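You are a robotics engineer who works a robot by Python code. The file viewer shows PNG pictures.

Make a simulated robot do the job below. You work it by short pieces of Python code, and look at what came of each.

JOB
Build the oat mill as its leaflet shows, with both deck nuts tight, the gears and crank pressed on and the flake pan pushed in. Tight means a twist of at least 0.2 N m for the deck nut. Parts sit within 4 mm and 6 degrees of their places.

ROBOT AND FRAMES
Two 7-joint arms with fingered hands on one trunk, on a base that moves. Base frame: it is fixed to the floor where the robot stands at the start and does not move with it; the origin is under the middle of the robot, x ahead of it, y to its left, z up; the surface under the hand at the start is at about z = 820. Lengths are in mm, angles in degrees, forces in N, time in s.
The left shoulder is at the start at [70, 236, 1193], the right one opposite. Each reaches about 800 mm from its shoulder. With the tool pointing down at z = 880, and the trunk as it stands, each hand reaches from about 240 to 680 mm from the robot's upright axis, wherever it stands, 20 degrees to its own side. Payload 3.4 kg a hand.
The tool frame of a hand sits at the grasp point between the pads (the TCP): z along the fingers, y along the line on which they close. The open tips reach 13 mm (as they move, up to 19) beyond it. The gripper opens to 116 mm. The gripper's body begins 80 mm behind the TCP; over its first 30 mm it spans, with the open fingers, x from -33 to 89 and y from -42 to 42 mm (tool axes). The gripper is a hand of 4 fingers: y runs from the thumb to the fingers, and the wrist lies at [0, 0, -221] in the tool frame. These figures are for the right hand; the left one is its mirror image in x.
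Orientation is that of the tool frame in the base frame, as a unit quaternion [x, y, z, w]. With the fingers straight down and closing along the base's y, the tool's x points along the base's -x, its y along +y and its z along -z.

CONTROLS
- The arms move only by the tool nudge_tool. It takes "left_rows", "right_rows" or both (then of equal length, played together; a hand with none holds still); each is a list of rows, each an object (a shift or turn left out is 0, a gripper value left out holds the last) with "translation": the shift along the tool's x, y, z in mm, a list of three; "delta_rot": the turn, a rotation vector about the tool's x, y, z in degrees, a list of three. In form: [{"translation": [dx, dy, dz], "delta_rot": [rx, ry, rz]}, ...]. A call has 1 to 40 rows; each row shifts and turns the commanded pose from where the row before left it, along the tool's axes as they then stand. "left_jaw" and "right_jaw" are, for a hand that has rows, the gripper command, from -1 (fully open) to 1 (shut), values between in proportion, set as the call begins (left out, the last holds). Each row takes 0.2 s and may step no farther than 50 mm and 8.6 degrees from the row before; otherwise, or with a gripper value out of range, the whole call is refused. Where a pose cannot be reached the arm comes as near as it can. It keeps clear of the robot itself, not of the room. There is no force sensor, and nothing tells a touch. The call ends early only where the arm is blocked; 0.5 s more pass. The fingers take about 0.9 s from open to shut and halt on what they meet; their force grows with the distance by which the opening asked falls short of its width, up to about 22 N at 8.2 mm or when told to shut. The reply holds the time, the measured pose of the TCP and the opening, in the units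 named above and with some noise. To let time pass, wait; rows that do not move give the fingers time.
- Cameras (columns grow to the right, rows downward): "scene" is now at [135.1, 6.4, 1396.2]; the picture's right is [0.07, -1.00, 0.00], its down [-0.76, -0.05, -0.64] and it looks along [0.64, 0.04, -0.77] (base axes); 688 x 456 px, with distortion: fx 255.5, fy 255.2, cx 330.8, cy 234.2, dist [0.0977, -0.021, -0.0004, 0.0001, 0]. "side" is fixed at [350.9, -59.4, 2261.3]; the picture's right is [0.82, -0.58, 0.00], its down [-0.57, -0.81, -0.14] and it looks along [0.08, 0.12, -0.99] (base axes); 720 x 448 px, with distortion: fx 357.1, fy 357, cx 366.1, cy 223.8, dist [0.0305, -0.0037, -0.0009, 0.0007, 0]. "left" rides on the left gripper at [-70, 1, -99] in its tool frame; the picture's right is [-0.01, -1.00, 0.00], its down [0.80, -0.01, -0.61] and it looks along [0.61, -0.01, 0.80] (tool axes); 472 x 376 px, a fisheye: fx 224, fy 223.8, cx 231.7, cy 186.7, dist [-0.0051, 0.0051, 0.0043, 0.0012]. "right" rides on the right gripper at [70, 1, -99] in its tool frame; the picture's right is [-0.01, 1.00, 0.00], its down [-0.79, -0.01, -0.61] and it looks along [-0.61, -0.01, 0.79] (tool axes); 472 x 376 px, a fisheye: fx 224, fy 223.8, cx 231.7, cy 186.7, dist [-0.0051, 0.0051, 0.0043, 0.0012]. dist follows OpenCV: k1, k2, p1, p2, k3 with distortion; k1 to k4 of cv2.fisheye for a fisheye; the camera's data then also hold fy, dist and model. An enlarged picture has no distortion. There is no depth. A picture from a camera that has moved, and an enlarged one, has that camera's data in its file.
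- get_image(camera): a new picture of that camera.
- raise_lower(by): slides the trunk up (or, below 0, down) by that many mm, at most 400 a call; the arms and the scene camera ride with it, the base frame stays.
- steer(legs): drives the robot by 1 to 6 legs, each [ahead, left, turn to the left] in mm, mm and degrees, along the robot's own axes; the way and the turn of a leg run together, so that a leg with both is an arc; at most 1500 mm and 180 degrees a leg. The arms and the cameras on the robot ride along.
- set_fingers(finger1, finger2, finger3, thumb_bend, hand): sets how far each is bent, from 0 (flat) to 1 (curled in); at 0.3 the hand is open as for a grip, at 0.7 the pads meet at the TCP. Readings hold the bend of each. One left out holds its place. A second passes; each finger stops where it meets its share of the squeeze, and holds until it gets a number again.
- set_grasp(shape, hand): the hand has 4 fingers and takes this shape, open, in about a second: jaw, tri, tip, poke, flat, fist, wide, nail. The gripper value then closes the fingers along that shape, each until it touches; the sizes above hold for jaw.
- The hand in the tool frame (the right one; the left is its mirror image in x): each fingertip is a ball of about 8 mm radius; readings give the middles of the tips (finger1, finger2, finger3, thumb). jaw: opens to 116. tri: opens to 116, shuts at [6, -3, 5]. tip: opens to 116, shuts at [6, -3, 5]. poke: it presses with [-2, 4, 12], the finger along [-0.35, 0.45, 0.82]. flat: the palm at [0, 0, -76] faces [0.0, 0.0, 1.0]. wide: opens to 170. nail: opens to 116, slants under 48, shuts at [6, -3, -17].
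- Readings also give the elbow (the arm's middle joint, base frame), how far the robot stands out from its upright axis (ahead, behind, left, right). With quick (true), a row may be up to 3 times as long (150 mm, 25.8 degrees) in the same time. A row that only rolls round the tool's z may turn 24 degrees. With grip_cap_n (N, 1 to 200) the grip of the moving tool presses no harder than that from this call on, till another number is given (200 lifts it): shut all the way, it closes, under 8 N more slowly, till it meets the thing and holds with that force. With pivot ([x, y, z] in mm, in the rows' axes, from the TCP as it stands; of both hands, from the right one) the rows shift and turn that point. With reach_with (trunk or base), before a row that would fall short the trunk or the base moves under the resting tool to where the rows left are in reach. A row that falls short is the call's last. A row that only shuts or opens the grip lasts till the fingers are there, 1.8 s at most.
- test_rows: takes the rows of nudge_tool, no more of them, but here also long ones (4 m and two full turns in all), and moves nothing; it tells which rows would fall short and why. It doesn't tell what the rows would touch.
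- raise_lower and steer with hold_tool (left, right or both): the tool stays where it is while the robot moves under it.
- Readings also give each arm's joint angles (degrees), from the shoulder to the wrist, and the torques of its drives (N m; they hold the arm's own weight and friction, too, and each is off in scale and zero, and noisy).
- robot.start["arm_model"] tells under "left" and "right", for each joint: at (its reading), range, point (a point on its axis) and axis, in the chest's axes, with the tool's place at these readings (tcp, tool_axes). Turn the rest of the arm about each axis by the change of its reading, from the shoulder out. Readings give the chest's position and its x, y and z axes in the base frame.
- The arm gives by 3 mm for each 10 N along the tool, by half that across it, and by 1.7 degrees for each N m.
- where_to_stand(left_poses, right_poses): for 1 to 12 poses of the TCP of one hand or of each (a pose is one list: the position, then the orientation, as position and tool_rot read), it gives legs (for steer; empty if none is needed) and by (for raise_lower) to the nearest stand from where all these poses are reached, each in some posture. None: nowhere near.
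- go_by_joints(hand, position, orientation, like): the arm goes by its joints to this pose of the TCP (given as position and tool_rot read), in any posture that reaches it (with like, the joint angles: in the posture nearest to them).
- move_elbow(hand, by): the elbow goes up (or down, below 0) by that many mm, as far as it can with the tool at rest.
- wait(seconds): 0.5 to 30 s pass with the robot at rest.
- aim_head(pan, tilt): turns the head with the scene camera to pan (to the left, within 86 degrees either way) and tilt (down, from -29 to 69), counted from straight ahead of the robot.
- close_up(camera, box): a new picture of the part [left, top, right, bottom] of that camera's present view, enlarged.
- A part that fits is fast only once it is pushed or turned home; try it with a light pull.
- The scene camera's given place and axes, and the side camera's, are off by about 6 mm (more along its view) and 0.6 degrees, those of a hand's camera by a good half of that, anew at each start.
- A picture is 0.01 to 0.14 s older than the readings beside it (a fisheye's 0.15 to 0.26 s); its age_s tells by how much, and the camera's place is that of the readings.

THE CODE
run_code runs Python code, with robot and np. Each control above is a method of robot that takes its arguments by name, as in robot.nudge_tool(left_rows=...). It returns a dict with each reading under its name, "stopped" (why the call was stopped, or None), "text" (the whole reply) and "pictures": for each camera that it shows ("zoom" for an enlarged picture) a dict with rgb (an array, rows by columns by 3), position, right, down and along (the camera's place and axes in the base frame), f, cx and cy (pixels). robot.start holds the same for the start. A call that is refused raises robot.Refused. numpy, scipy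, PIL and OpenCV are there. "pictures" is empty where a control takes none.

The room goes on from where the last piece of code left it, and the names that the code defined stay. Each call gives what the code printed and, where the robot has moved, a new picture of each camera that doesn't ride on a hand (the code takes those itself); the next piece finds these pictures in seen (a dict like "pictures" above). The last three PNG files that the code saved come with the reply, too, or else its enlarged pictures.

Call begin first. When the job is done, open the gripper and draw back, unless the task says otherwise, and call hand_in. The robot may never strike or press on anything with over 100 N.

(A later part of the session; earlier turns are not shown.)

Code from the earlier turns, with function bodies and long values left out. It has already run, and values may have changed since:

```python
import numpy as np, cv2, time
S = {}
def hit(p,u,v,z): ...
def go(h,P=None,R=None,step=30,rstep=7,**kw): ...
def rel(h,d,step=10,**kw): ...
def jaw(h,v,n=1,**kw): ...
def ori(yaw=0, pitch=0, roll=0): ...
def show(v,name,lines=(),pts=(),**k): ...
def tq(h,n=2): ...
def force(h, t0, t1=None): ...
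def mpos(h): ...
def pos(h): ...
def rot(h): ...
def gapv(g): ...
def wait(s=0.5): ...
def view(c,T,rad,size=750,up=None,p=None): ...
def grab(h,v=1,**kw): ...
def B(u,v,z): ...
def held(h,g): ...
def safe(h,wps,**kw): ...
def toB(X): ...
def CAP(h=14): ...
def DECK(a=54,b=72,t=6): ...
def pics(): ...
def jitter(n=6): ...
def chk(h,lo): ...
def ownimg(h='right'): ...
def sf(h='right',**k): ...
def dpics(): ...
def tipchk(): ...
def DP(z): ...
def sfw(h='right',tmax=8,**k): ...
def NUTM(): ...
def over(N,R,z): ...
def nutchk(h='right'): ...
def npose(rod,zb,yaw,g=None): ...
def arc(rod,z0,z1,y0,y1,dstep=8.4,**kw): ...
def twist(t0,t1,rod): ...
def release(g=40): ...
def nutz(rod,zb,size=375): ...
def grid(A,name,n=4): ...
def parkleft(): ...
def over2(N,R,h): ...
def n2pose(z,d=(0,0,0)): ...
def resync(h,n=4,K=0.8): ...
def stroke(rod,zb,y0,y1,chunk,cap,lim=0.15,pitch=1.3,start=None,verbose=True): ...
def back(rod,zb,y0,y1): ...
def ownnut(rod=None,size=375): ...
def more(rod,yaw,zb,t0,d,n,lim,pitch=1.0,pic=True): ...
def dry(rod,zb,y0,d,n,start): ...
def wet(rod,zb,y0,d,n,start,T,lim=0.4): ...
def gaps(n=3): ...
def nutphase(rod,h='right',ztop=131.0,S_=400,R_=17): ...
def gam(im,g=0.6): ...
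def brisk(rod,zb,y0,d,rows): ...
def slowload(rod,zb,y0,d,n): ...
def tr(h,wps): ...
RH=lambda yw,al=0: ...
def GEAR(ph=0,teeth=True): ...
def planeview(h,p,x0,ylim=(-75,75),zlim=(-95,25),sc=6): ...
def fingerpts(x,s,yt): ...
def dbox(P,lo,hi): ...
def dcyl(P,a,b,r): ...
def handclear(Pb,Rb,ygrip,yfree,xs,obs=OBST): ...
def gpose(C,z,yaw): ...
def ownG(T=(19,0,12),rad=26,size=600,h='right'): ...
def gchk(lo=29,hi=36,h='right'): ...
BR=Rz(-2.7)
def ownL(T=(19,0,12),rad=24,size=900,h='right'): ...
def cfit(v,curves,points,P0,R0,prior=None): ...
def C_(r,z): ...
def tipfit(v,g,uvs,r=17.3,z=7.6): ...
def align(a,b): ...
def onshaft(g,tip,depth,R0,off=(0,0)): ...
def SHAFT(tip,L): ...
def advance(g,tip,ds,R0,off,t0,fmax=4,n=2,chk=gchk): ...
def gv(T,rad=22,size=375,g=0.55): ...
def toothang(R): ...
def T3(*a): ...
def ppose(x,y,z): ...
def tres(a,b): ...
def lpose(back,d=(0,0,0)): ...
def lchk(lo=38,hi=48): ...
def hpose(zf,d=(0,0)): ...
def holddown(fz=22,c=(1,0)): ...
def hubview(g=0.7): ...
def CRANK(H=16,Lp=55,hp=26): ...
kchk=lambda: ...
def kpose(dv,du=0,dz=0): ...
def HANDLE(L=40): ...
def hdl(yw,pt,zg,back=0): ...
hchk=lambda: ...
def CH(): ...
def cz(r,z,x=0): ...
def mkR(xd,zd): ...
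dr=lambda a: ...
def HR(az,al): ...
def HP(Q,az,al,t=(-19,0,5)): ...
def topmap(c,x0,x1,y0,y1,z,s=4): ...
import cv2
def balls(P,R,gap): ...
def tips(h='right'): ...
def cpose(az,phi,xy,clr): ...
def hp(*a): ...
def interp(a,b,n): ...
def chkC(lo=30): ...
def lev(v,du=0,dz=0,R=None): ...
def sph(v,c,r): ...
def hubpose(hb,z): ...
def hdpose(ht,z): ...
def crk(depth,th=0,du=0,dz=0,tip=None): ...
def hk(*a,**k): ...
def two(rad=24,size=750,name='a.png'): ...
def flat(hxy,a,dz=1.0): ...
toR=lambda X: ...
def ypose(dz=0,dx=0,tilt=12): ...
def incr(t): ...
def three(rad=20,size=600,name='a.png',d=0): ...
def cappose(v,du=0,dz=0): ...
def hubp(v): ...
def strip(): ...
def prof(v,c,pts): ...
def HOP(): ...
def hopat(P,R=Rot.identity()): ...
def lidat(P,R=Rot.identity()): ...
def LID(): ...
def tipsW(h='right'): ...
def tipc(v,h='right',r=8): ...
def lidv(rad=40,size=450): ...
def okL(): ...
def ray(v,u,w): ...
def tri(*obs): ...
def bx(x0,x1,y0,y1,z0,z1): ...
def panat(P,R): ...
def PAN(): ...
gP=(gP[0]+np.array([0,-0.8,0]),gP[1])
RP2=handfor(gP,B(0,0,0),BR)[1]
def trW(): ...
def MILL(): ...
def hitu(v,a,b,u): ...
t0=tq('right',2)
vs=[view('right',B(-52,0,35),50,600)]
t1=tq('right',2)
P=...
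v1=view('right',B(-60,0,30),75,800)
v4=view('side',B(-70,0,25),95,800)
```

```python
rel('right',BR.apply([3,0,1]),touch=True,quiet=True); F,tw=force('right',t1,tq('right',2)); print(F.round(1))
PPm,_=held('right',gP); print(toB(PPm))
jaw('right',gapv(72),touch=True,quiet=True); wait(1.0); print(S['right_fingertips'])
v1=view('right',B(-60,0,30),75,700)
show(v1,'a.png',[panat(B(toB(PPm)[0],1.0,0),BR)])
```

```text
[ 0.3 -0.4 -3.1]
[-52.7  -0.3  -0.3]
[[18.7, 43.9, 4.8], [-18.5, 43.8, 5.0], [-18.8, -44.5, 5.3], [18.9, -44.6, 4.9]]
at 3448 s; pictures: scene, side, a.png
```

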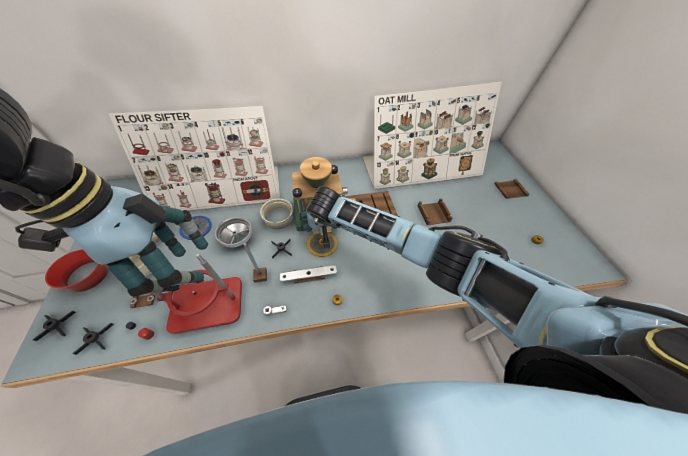

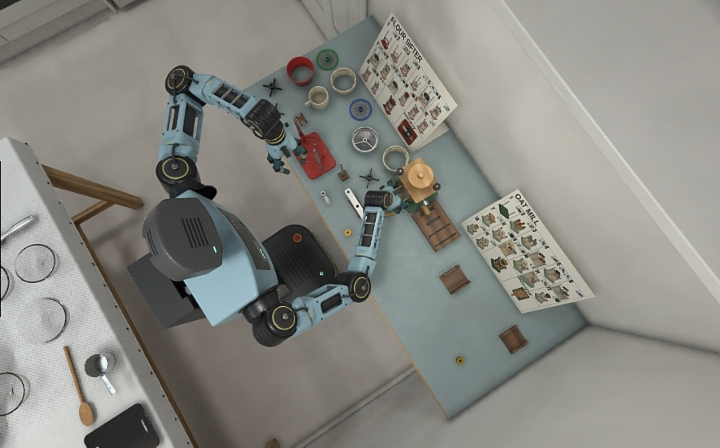

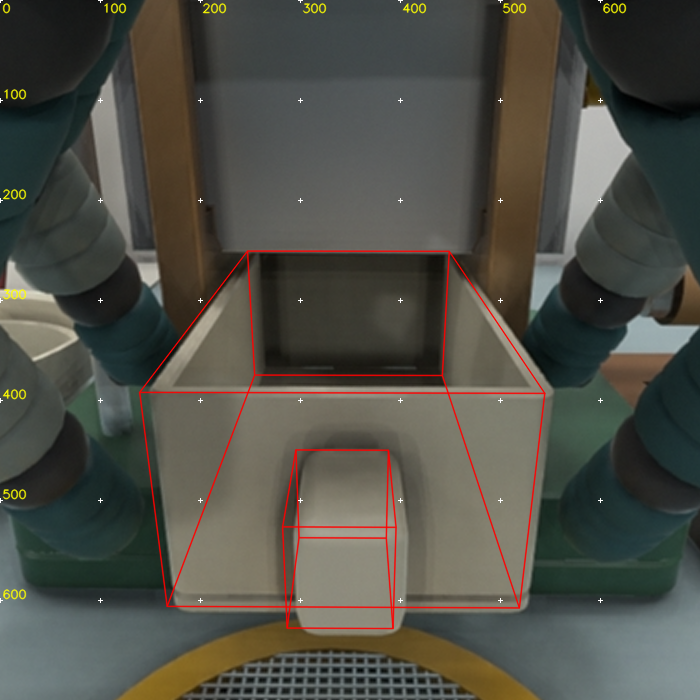

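```python
def farat(u,v=0,z=22): return B(u,v,z)-RP2.apply([-19,0,5])
print(tr('right',[(pos('right')+BR.apply([-56,0,0]),RP2),(farat(-113),RP2),(farat(-54),RP2)]))
go('right',pos('right')+BR.apply([-56,0,0]),RP2,step=12,quiet=True)
go('right',farat(-116,0,22.5),RP2,step=6,quiet=True)
jaw('right',gapv(26),quiet=True); resync('right',n=3)
v1=view('right',B(-110,0,22),50,700); v4=view('side',B(-100,0,25),95,700)
PPm=B(-52.7,-0.3,0)
show(v1,'a.png',[panat(PPm,BR),tipc(v1)]); show(v4,'b.png'); print([toB(t).round(1) for t in tipsW()])
```

```text
every row is in reach
[array([-149.7,   19.9,    4.8]), array([-115.6,   19.4,   22.9]), array([-116.4,  -22. ,   23.6]), array([-150.6,  -22.4,    5.8])]
at 3453 s; pictures: scene, side, a.png, b.png
```

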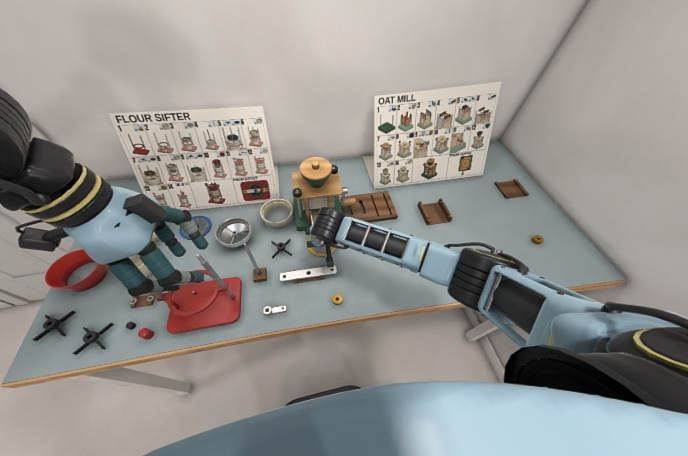

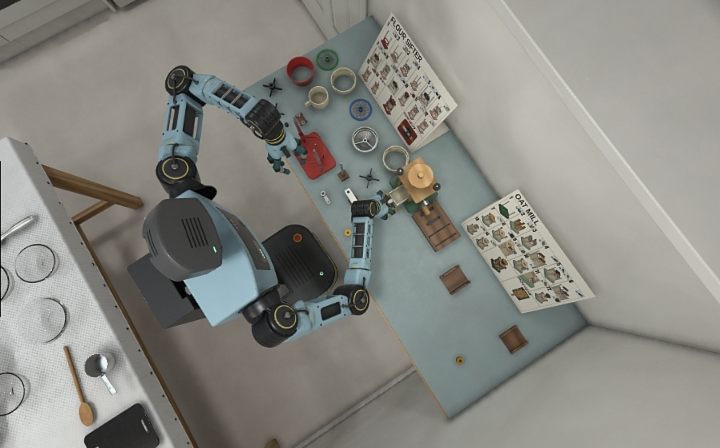

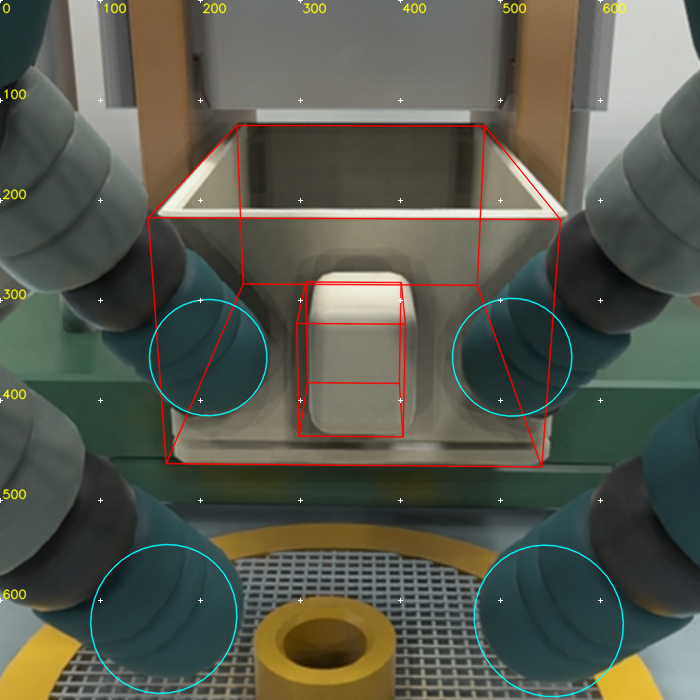

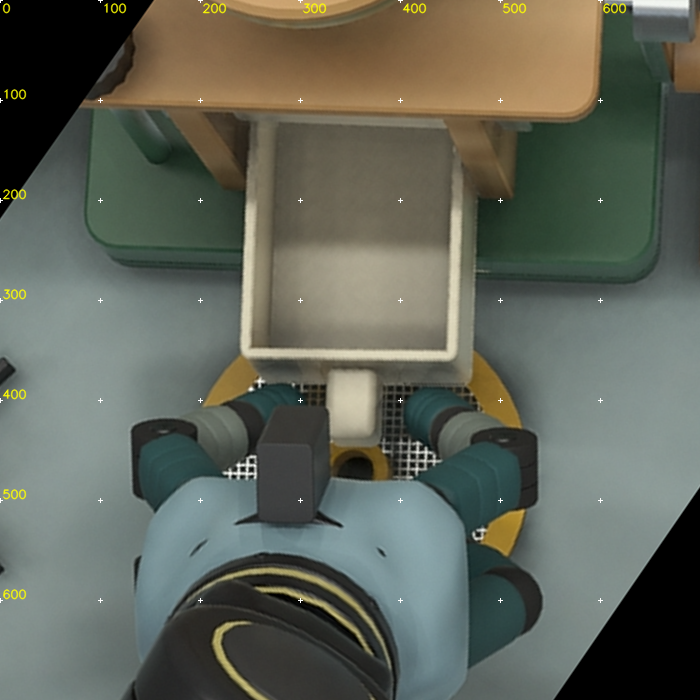

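```python
ref=view('side',B(0,0,60),130,700)
t0=tq('right',3)
def faru(): return toB(pos('right')+rot('right').apply([-19,0,5]))
for d in (8,10,10,10,10,5):
    rel('right',BR.apply([d,0.2,0]),touch=True,quiet=True); F,tw=force('right',t0,tq('right',1))
    print(faru().round(1),(mpos('right')-pos('right')).round(1),F.round(1))
    if F[0]>3: break
v1=view('right',B(-55,0,22),60,700); v4=view('side',B(0,0,60),130,700)
show([v1,v4],'a.png')
```

```text
[-108.    -1.3   22.9] [-0.6  0.7 -0.2] [-0.1  0.1  0.8]
[-98.   -1.1  22.9] [-0.5  1.3  0. ] [ 0.4  0.3 -0.1]
[-88.   -0.9  22.9] [-0.4  0.3 -0.9] [ 0.4 -0.   0.3]
[-78.   -0.7  22.9] [ 0.2  0.6 -1.4] [0.  0.2 0.4]
[-68.   -0.5  22.9] [ 0.2  0.6 -0.8] [-0.8  0.2  2.1]
[-63.   -0.3  22.9] [ 0.2  0.7 -0.5] [-1.2  0.6  1.5]
at 3463 s; pictures: scene, side, a.png
```

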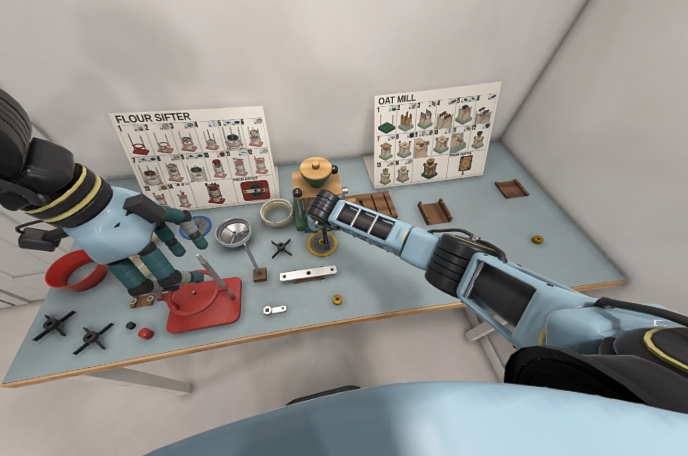

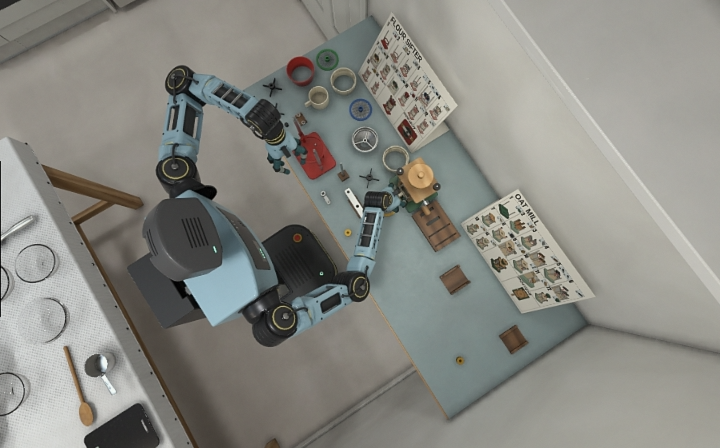

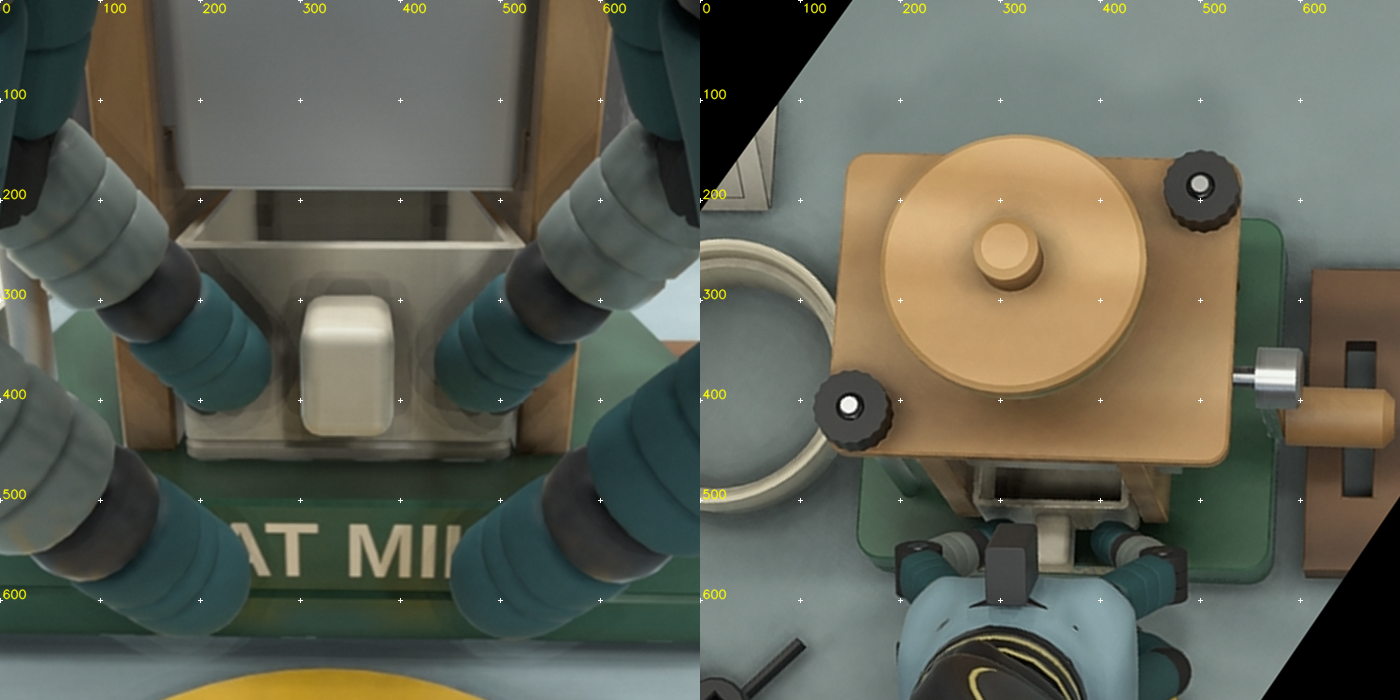

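```python
grab('right',grip_cap_n=14)
t0=tq('right',3)
def gray(v): return cv2.cvtColor(np.asarray(v['rgb']).astype(np.uint8),cv2.COLOR_RGB2GRAY).astype(np.float32)
import cv2
def millshift():
    v=view('side',B(0,0,60),130,700); a=gray(ref)[130:460,120:560]; b=gray(v)[130:460,120:560]
    (dx,dy),_=cv2.phaseCorrelate(a,b,cv2.createHanningWindow(a.shape[::-1],cv2.CV_32F)); return np.round([-dy*260/700,-dx*260/700],2)
print(millshift())
for i in range(9):
    rel('right',BR.apply([1.5,0,0]),touch=True,quiet=True); F,tw=force('right',t0,tq('right',2)); ms=millshift()
    print(faru().round(1),(mpos('right')-pos('right')).round(1),F.round(1),ms)
    if F[0]>7 or ms[0]>0.8: break
v1=view('right',B(-55,0,22),60,700); v4=view('side',B(0,0,60),130,700)
show([v1,v4],'a.png'); print(S['right_fingertips'])
```

```text
gap 3.8 [[19.5, 3.8, 4.6], [-19.1, 11.3, 3.7], [-18.5, -12.5, 4.5], [18.4, -5.8, 2.8]] meas-p [ 0.1  0.7 -0.6]
[0. 0.]
[-61.5  -0.3  22.9] [ 1.1 -0.  -0.4] [ 0.5 -0.4 -0.2] [0. 0.]
[-60.   -0.3  22.9] [-0.6  0.1 -1. ] [ 0.  -0.4  0.6] [0.  0.1]
[-58.5  -0.3  22.9] [ 0.6  1.  -0.5] [ 0.3 -0.4 -0.1] [0. 0.]
[-57.   -0.3  22.9] [-1.   0.7 -0.9] [ 0.3 -0.6 -0. ] [0.1 0. ]
[-55.5  -0.3  22.9] [-0.5  0.6 -2. ] [ 0.9 -0.1 -0.4] [0. 0.]
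[-54.   -0.3  22.9] [-1.6  0.8 -1.6] [ 4.5 -0.8 -0.7] [0. 0.]
[-52.5  -0.3  22.9] [-2.1  2.1 -0.8] [ 8.  -1.4 -1.1] [0. 0.]
[[19.5, 3.8, 4.6], [-19.1, 11.3, 3.7], [-18.5, -12.5, 4.5], [18.4, -5.8, 2.8]]
at 3479 s; pictures: scene, side, a.png
```

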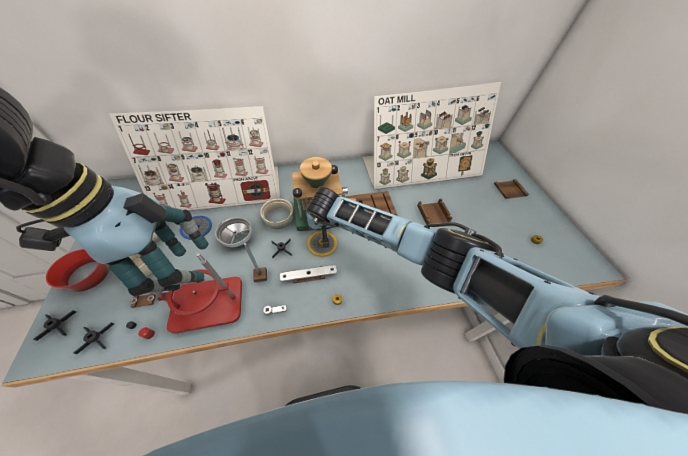

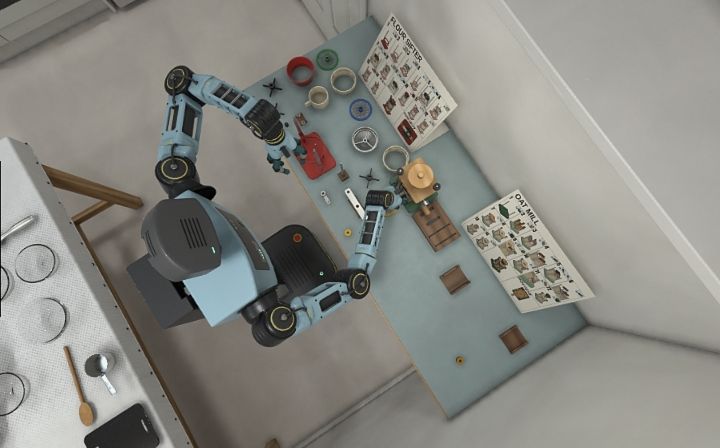

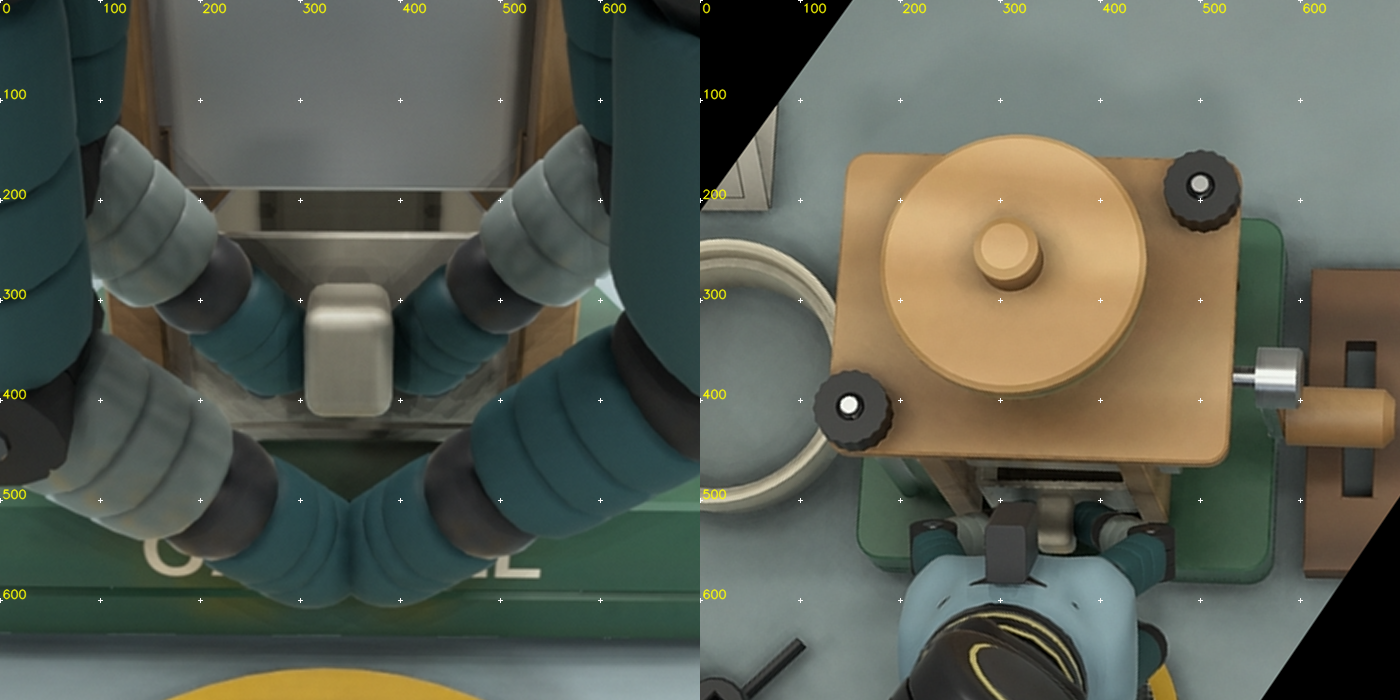

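```python
def kn():
    v=view('side',B(-60,0,25),40,500); return v
ks=[kn()]
for i in range(5):
    rel('right',BR.apply([1.0,0,0]),touch=True,quiet=True); F,tw=force('right',t0,tq('right',2)); ms=millshift()
    print(faru().round(1),(mpos('right')-pos('right')).round(1),F.round(1),ms)
    if F[0]>15 or ms[0]>0.4: break
ks.append(kn())
show(ks,'a.png'); print(S['right_fingertips'])
```

```text
[-51.5  -0.3  22.9] [-4.1  1.3 -0.3] [10.6 -1.5 -1.3] [0.1 0. ]
[-50.5  -0.3  22.9] [-4.6  2.7  0. ] [13.4 -1.6 -1.9] [0.1 0. ]
[-49.5  -0.3  22.9] [-5.6  2.8 -0.2] [15.8 -1.6 -1.4] [0.1 0. ]
[[19.5, 3.8, 4.6], [-19.1, 11.3, 3.7], [-18.5, -12.5, 4.5], [18.4, -5.8, 2.8]]
at 3483 s; pictures: scene, side, a.png
```

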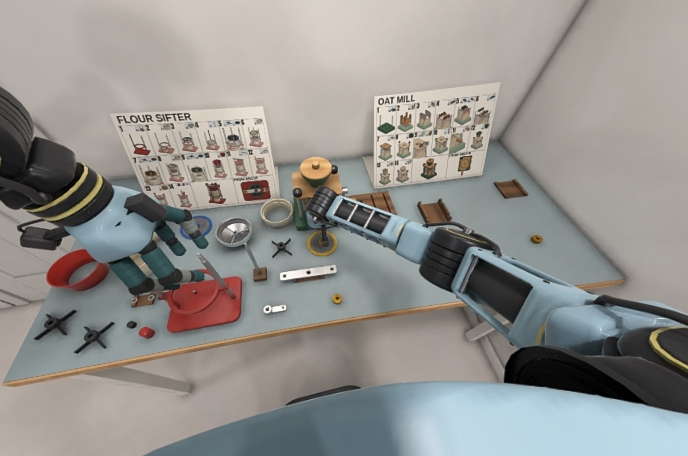

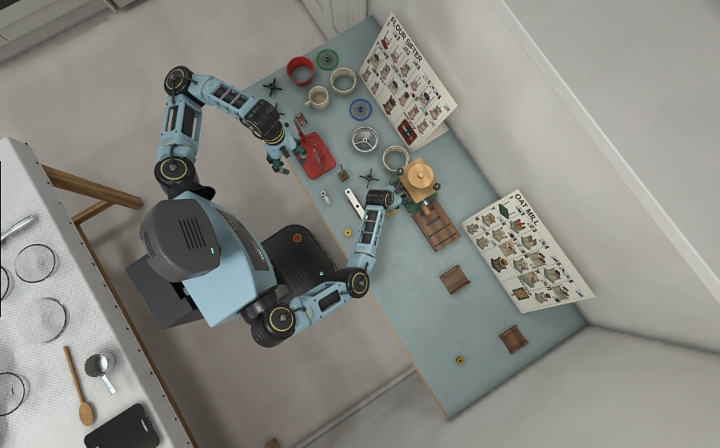

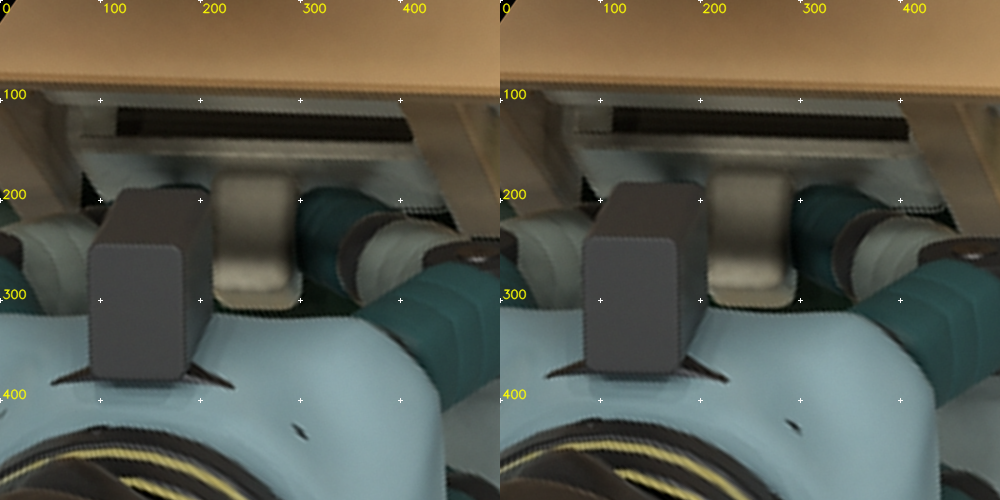

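```python
ks=[]
for d in (-3,-2,-1,-1,-1,-1,-1):
    rel('right',BR.apply([d,0,0]),touch=True,quiet=True); F,tw=force('right',t0,tq('right',2))
    print(faru().round(1),(mpos('right')-pos('right')).round(1),F.round(1)); ks.append(kn())
    if F[0]<-3: break
show([ks[1],ks[3],ks[-1]],'a.png'); print(S['right_fingertips'])
```

```text
[-52.5  -0.3  22.9] [-3.7  1.3 -1.5] [ 8.4 -1.5 -1.1]
[-54.5  -0.3  22.9] [-1.9  1.2 -1.9] [ 3.9 -0.7 -1.5]
[-55.5  -0.3  22.9] [-0.8  1.1 -1.4] [ 0.6 -0.1  0.4]
[-56.5  -0.3  22.9] [-0.5  2.8  0.2] [-0.2 -0.1  0.3]
[-57.5  -0.3  22.9] [ 0.7  2.  -0.2] [ 0.4  0.2 -0.7]
[-58.5  -0.3  22.9] [ 0.5  2.  -0.5] [-0.  -0.   0.3]
[-59.5  -0.3  22.9] [ 0.7  0.8 -1. ] [-0.1 -0.   0.3]
[[19.5, 3.8, 4.6], [-19.1, 11.3, 3.7], [-18.5, -12.5, 4.5], [18.4, -5.8, 2.8]]
at 3494 s; pictures: scene, side, a.png
```

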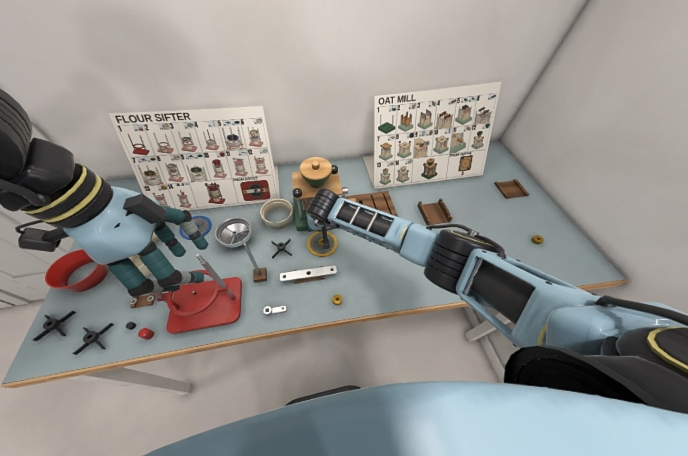

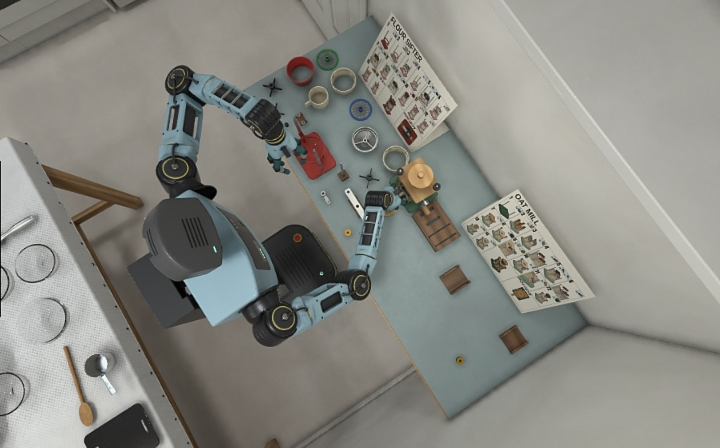

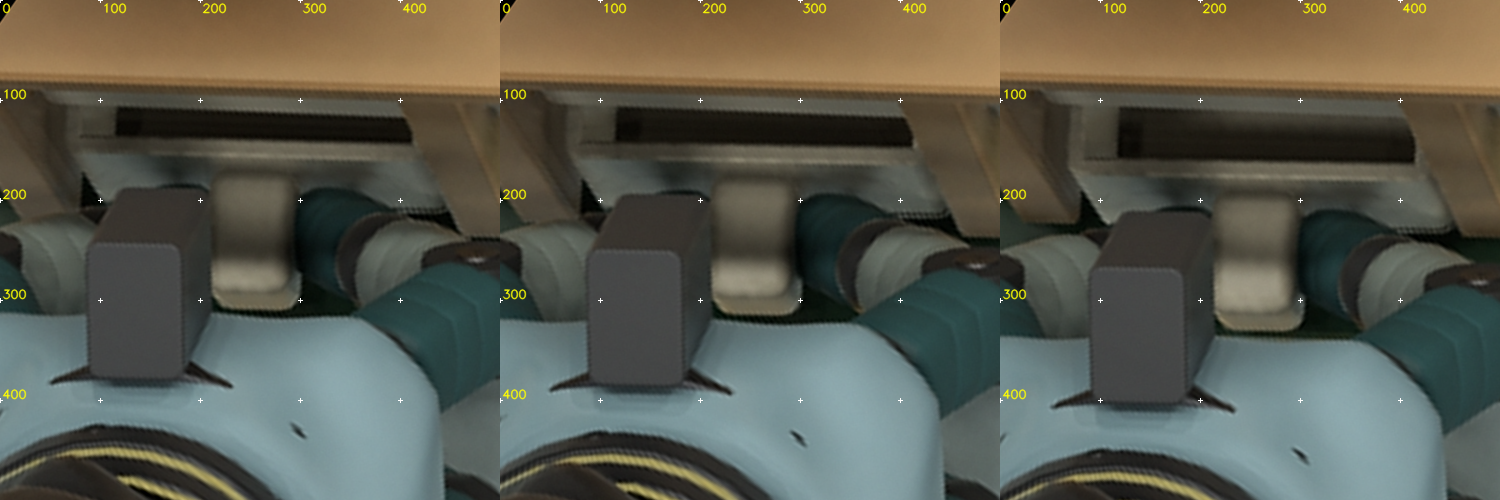

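```python
for d in (2,2,1,1):
    rel('right',BR.apply([d,0,0]),touch=True,quiet=True); F,tw=force('right',t0,tq('right',2))
    print(faru().round(1),(mpos('right')-pos('right')).round(1),F.round(1))
    if F[0]>3: break
k1=kn()
jaw('right',gapv(22),touch=True,quiet=True); wait(0.6); F,tw=force('right',t0,tq('right',2)); print(F.round(1),S['right_fingertips'])
k2=kn()
rel('right',BR.apply([-8,0,0]),touch=True,quiet=True)
jaw('right',gapv(70),quiet=True)
rel('right',BR.apply([-22,0,5]),quiet=True); resync('right',n=3)
k3=kn()
show([k1,k2,k3],'a.png')
v1=view('right',B(-52,0,20),60,900); show(v1,'b.png')
```

```text
[-57.5  -0.3  22.9] [ 0.1  0.6 -0.5] [-0.2 -0.3  0.2]
[-55.5  -0.3  22.9] [ 0.3  0.7 -0.1] [ 1.4 -0.3 -0.6]
[-54.5  -0.3  22.9] [-0.6  0.8 -0.3] [ 2.2 -0.8  0.5]
[-53.5  -0.3  22.9] [-1.4  1.   0.1] [ 5.1 -1.1 -0.4]
[ 6.  -0.7 -0.3] [[19.2, 18.1, 4.3], [-18.6, 20.5, 4.2], [-19.3, -20.0, 4.9], [19.0, -19.0, 4.6]]
at 3507 s; pictures: scene, side, a.png, b.png
```

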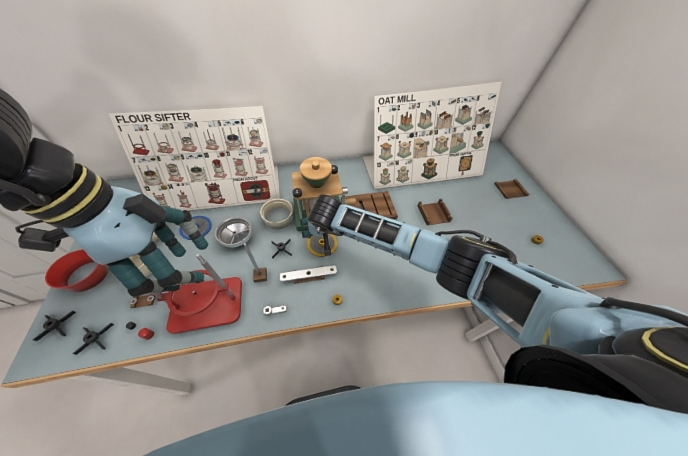

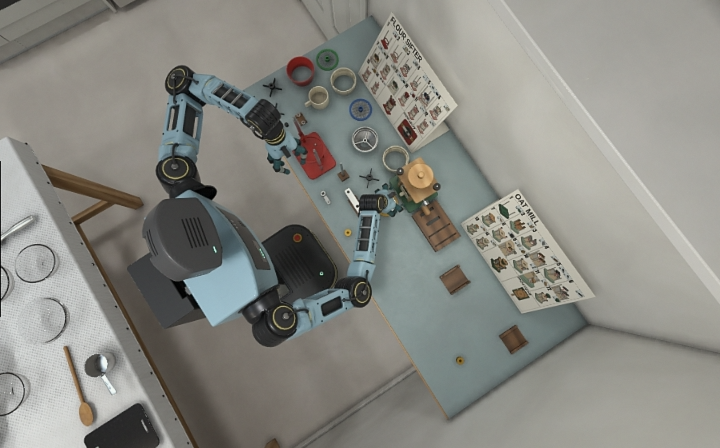

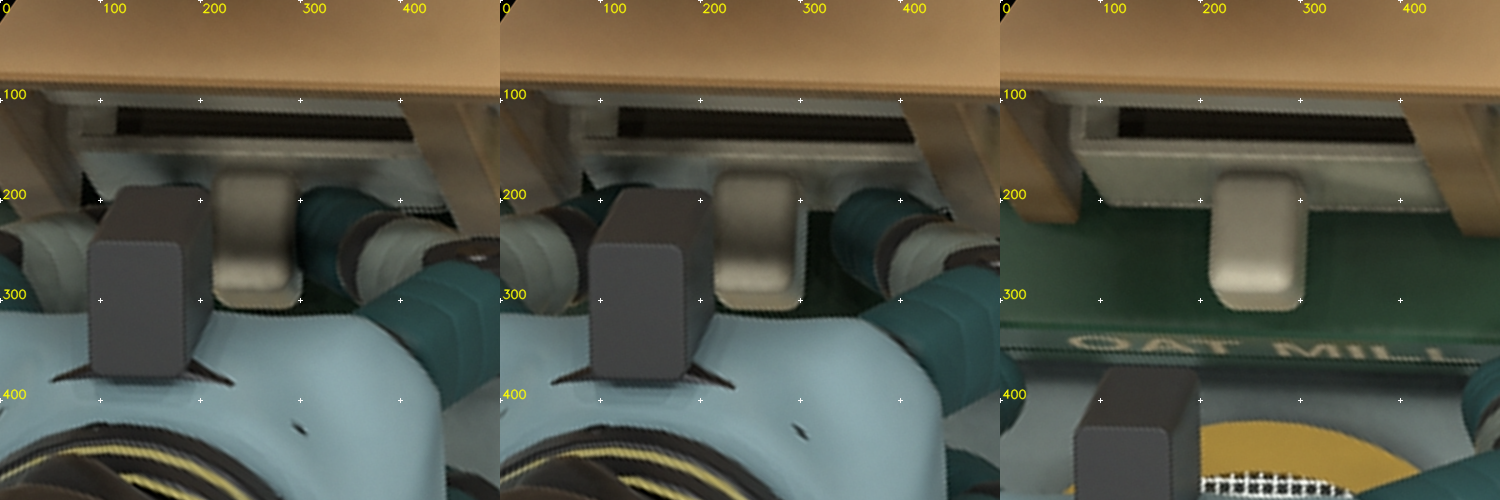

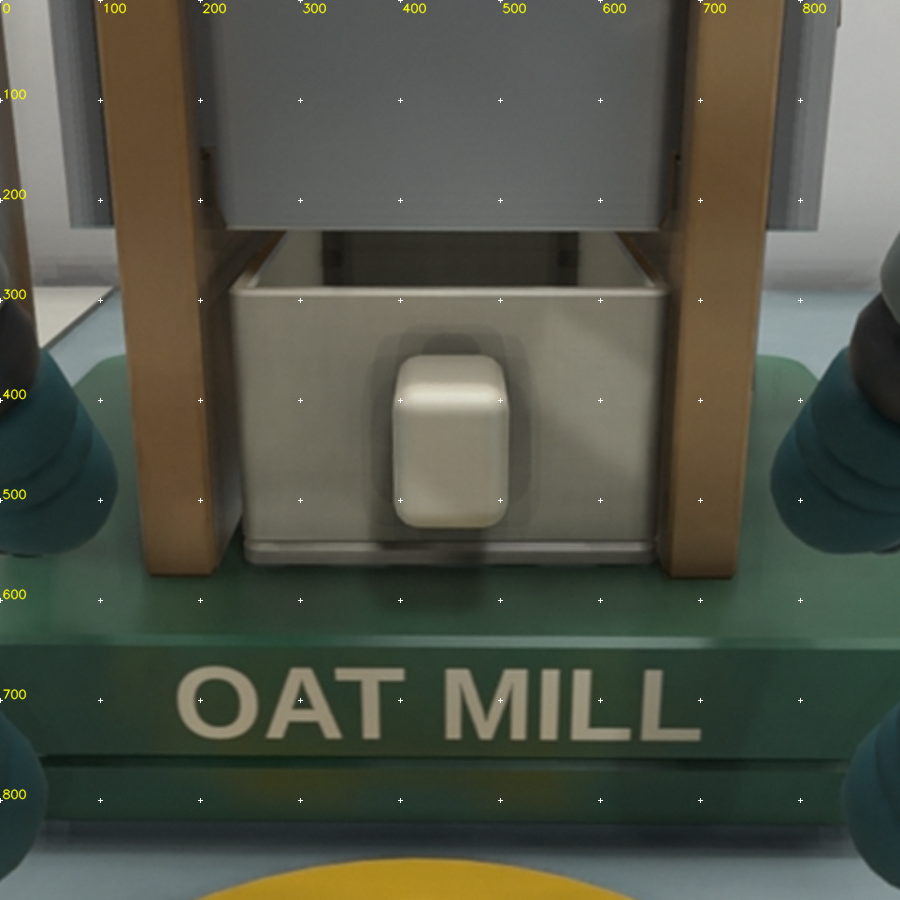

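```python
for n,p,z in [('plateL',(215,575),850),('plateR',(668,577),850),('panL',(246,564),850),('panR',(657,565),850),('pan topL',(232,294),889.5),('pan topR',(669,294),889.5),('base top edge',(450,637),850)]:
    print(n,toB(hit(v1,*p,z)).round(1))
v4=view('side',B(-55,0,15),50,800); show(v4,'a.png')
a=view('scene',np.array([800,-335,885.]),62,800); b=view('scene',np.array([800,-465,880.]),58,800); show([a,b],'b.png')
```

```text
plateL [-48.3  33.2   0. ]
plateR [-49.1 -30.7   0. ]
panL [-44.6  29.4   0. ]
panR [-45.  -29.8   0. ]
pan topL [-44.5  29.2  39.5]
pan topR [-44.6 -29.3  39.5]
base top edge [-66.9   0.    0. ]
at 3507 s; pictures: a.png, b.png
```

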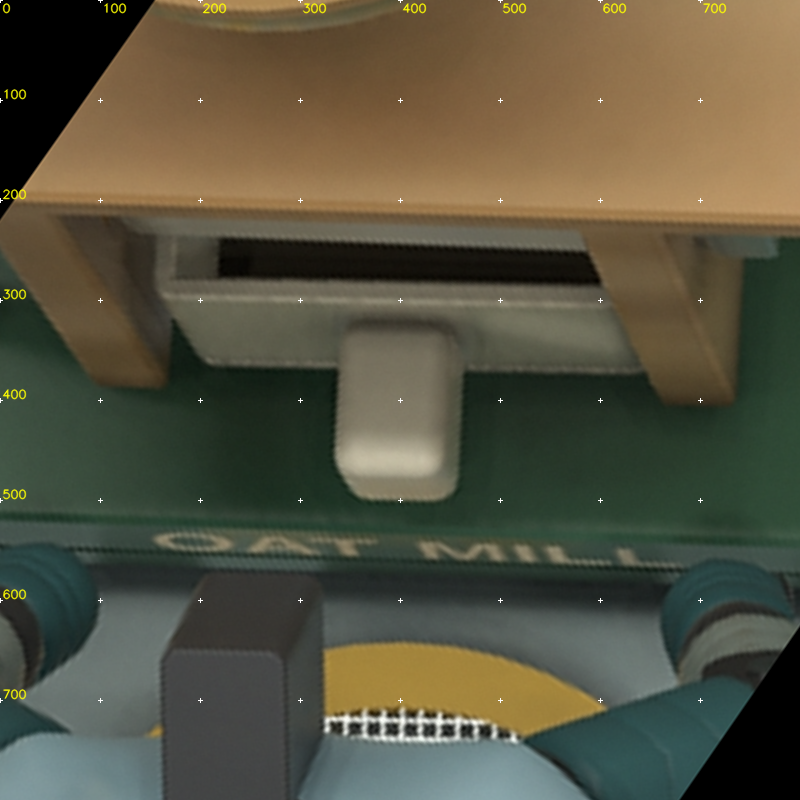

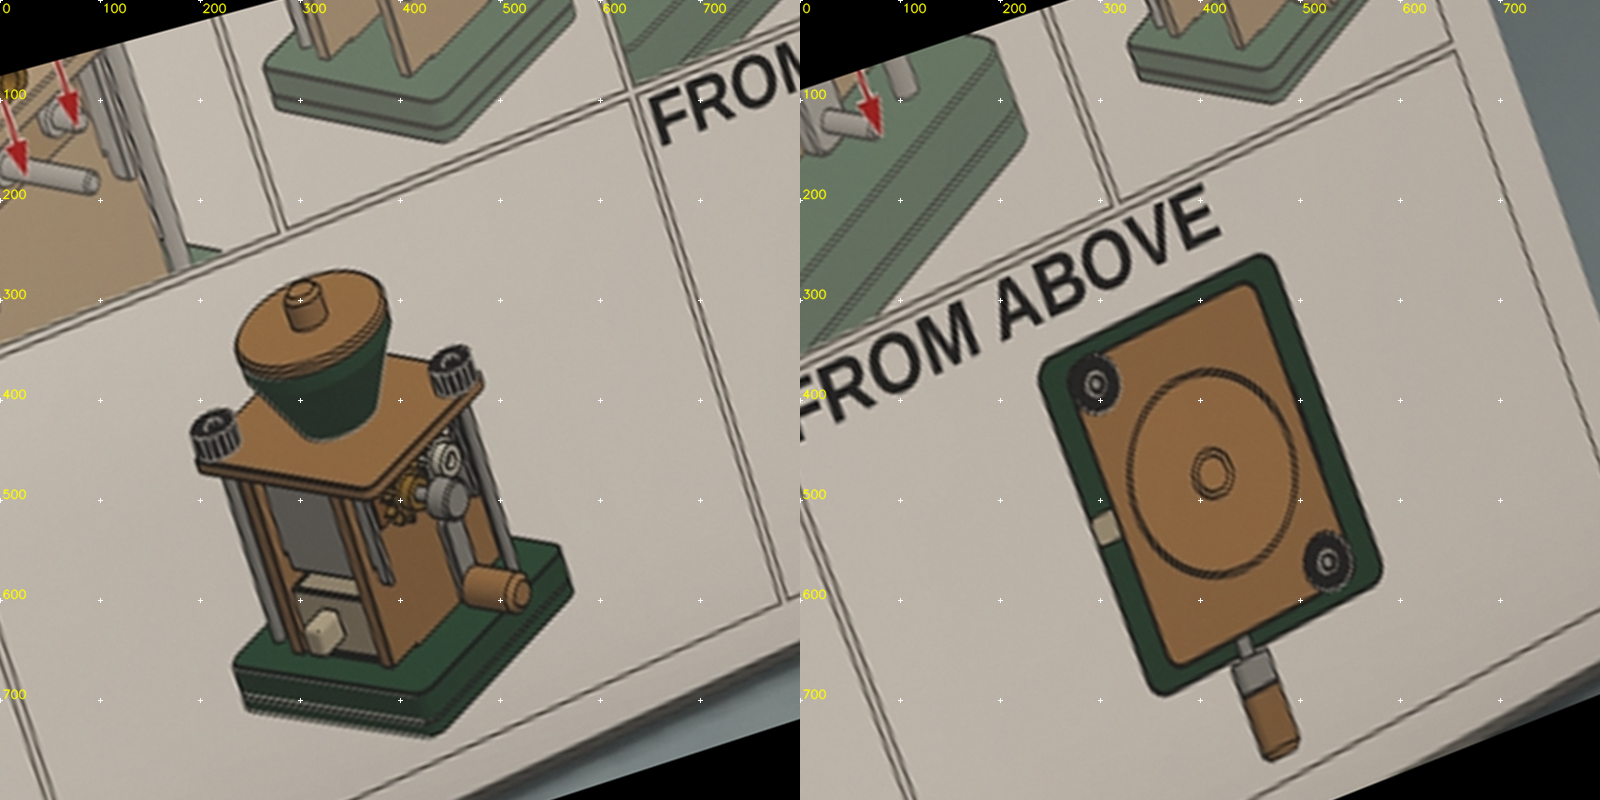

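```python
print(toB(hit(v4,405,499,850+15.5)).round(1),toB(hit(v4,405,528,850)).round(1),toB(hit(v4,405,533,849)).round(1),toB(hit(v4,130,387,850)).round(1),toB(hit(v4,700,404,850)).round(1),toB(hit(v4,260,366,850)).round(1),toB(hit(v4,560,372,850)).round(1))
Rv=ori(80,-10); Cw=B(-69,-235,215); Pv=Cw-Rv.apply([70,1,-99]); print(Pv,toB(Pv))
wps=[(B(-150,-10,40),RP2),(B(-170,-120,120),ori(30,-15)),(Pv,Rv)]
print(tr('right',wps))
```

```text
[-67.7  -1.3  15.5] [-68.3   0.6   0. ] [-68.7   0.7  -1. ] [-50.8  36.6   0. ] [-51.5 -36.1   0. ] [-47.8  20.1   0. ] [-47.8 -18.2   0. ]
[648.2 -36.8 979.7] [ -57.1 -149.7  129.7]
every row is in reach
at 3507 s; pictures: scene, side
```

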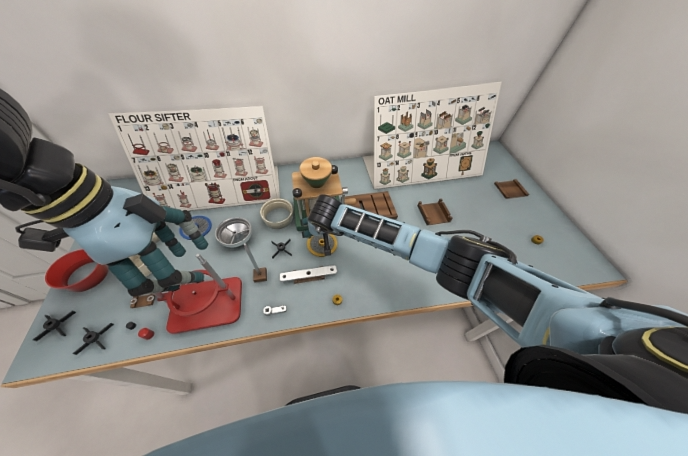

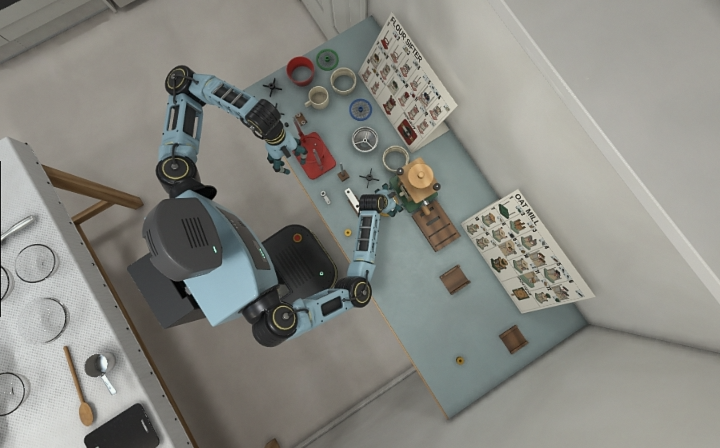

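```python
safe('right',wps); resync('right',n=3)
v1=view('right',B(-62,0,15),50,800); v2=view('right',B(-5,-70,60),75,800); show([v1,v2],'a.png')
v3=view('scene',B(0,0,80),140,900); show(v3,'b.png')
```

```text
right p=[649.  -37.3 980.1] meas-p=[ 0.1 -0.1  0.1] ypr=[ 79.8 -10.1   0.2] dR=[ 0.  0. -0.] gap=70.5 j=[69, 22, -64, 38, -106, 82, 21] elbow=[338, -112, 1236]
at 3513 s; pictures: scene, side, a.png, b.png
```

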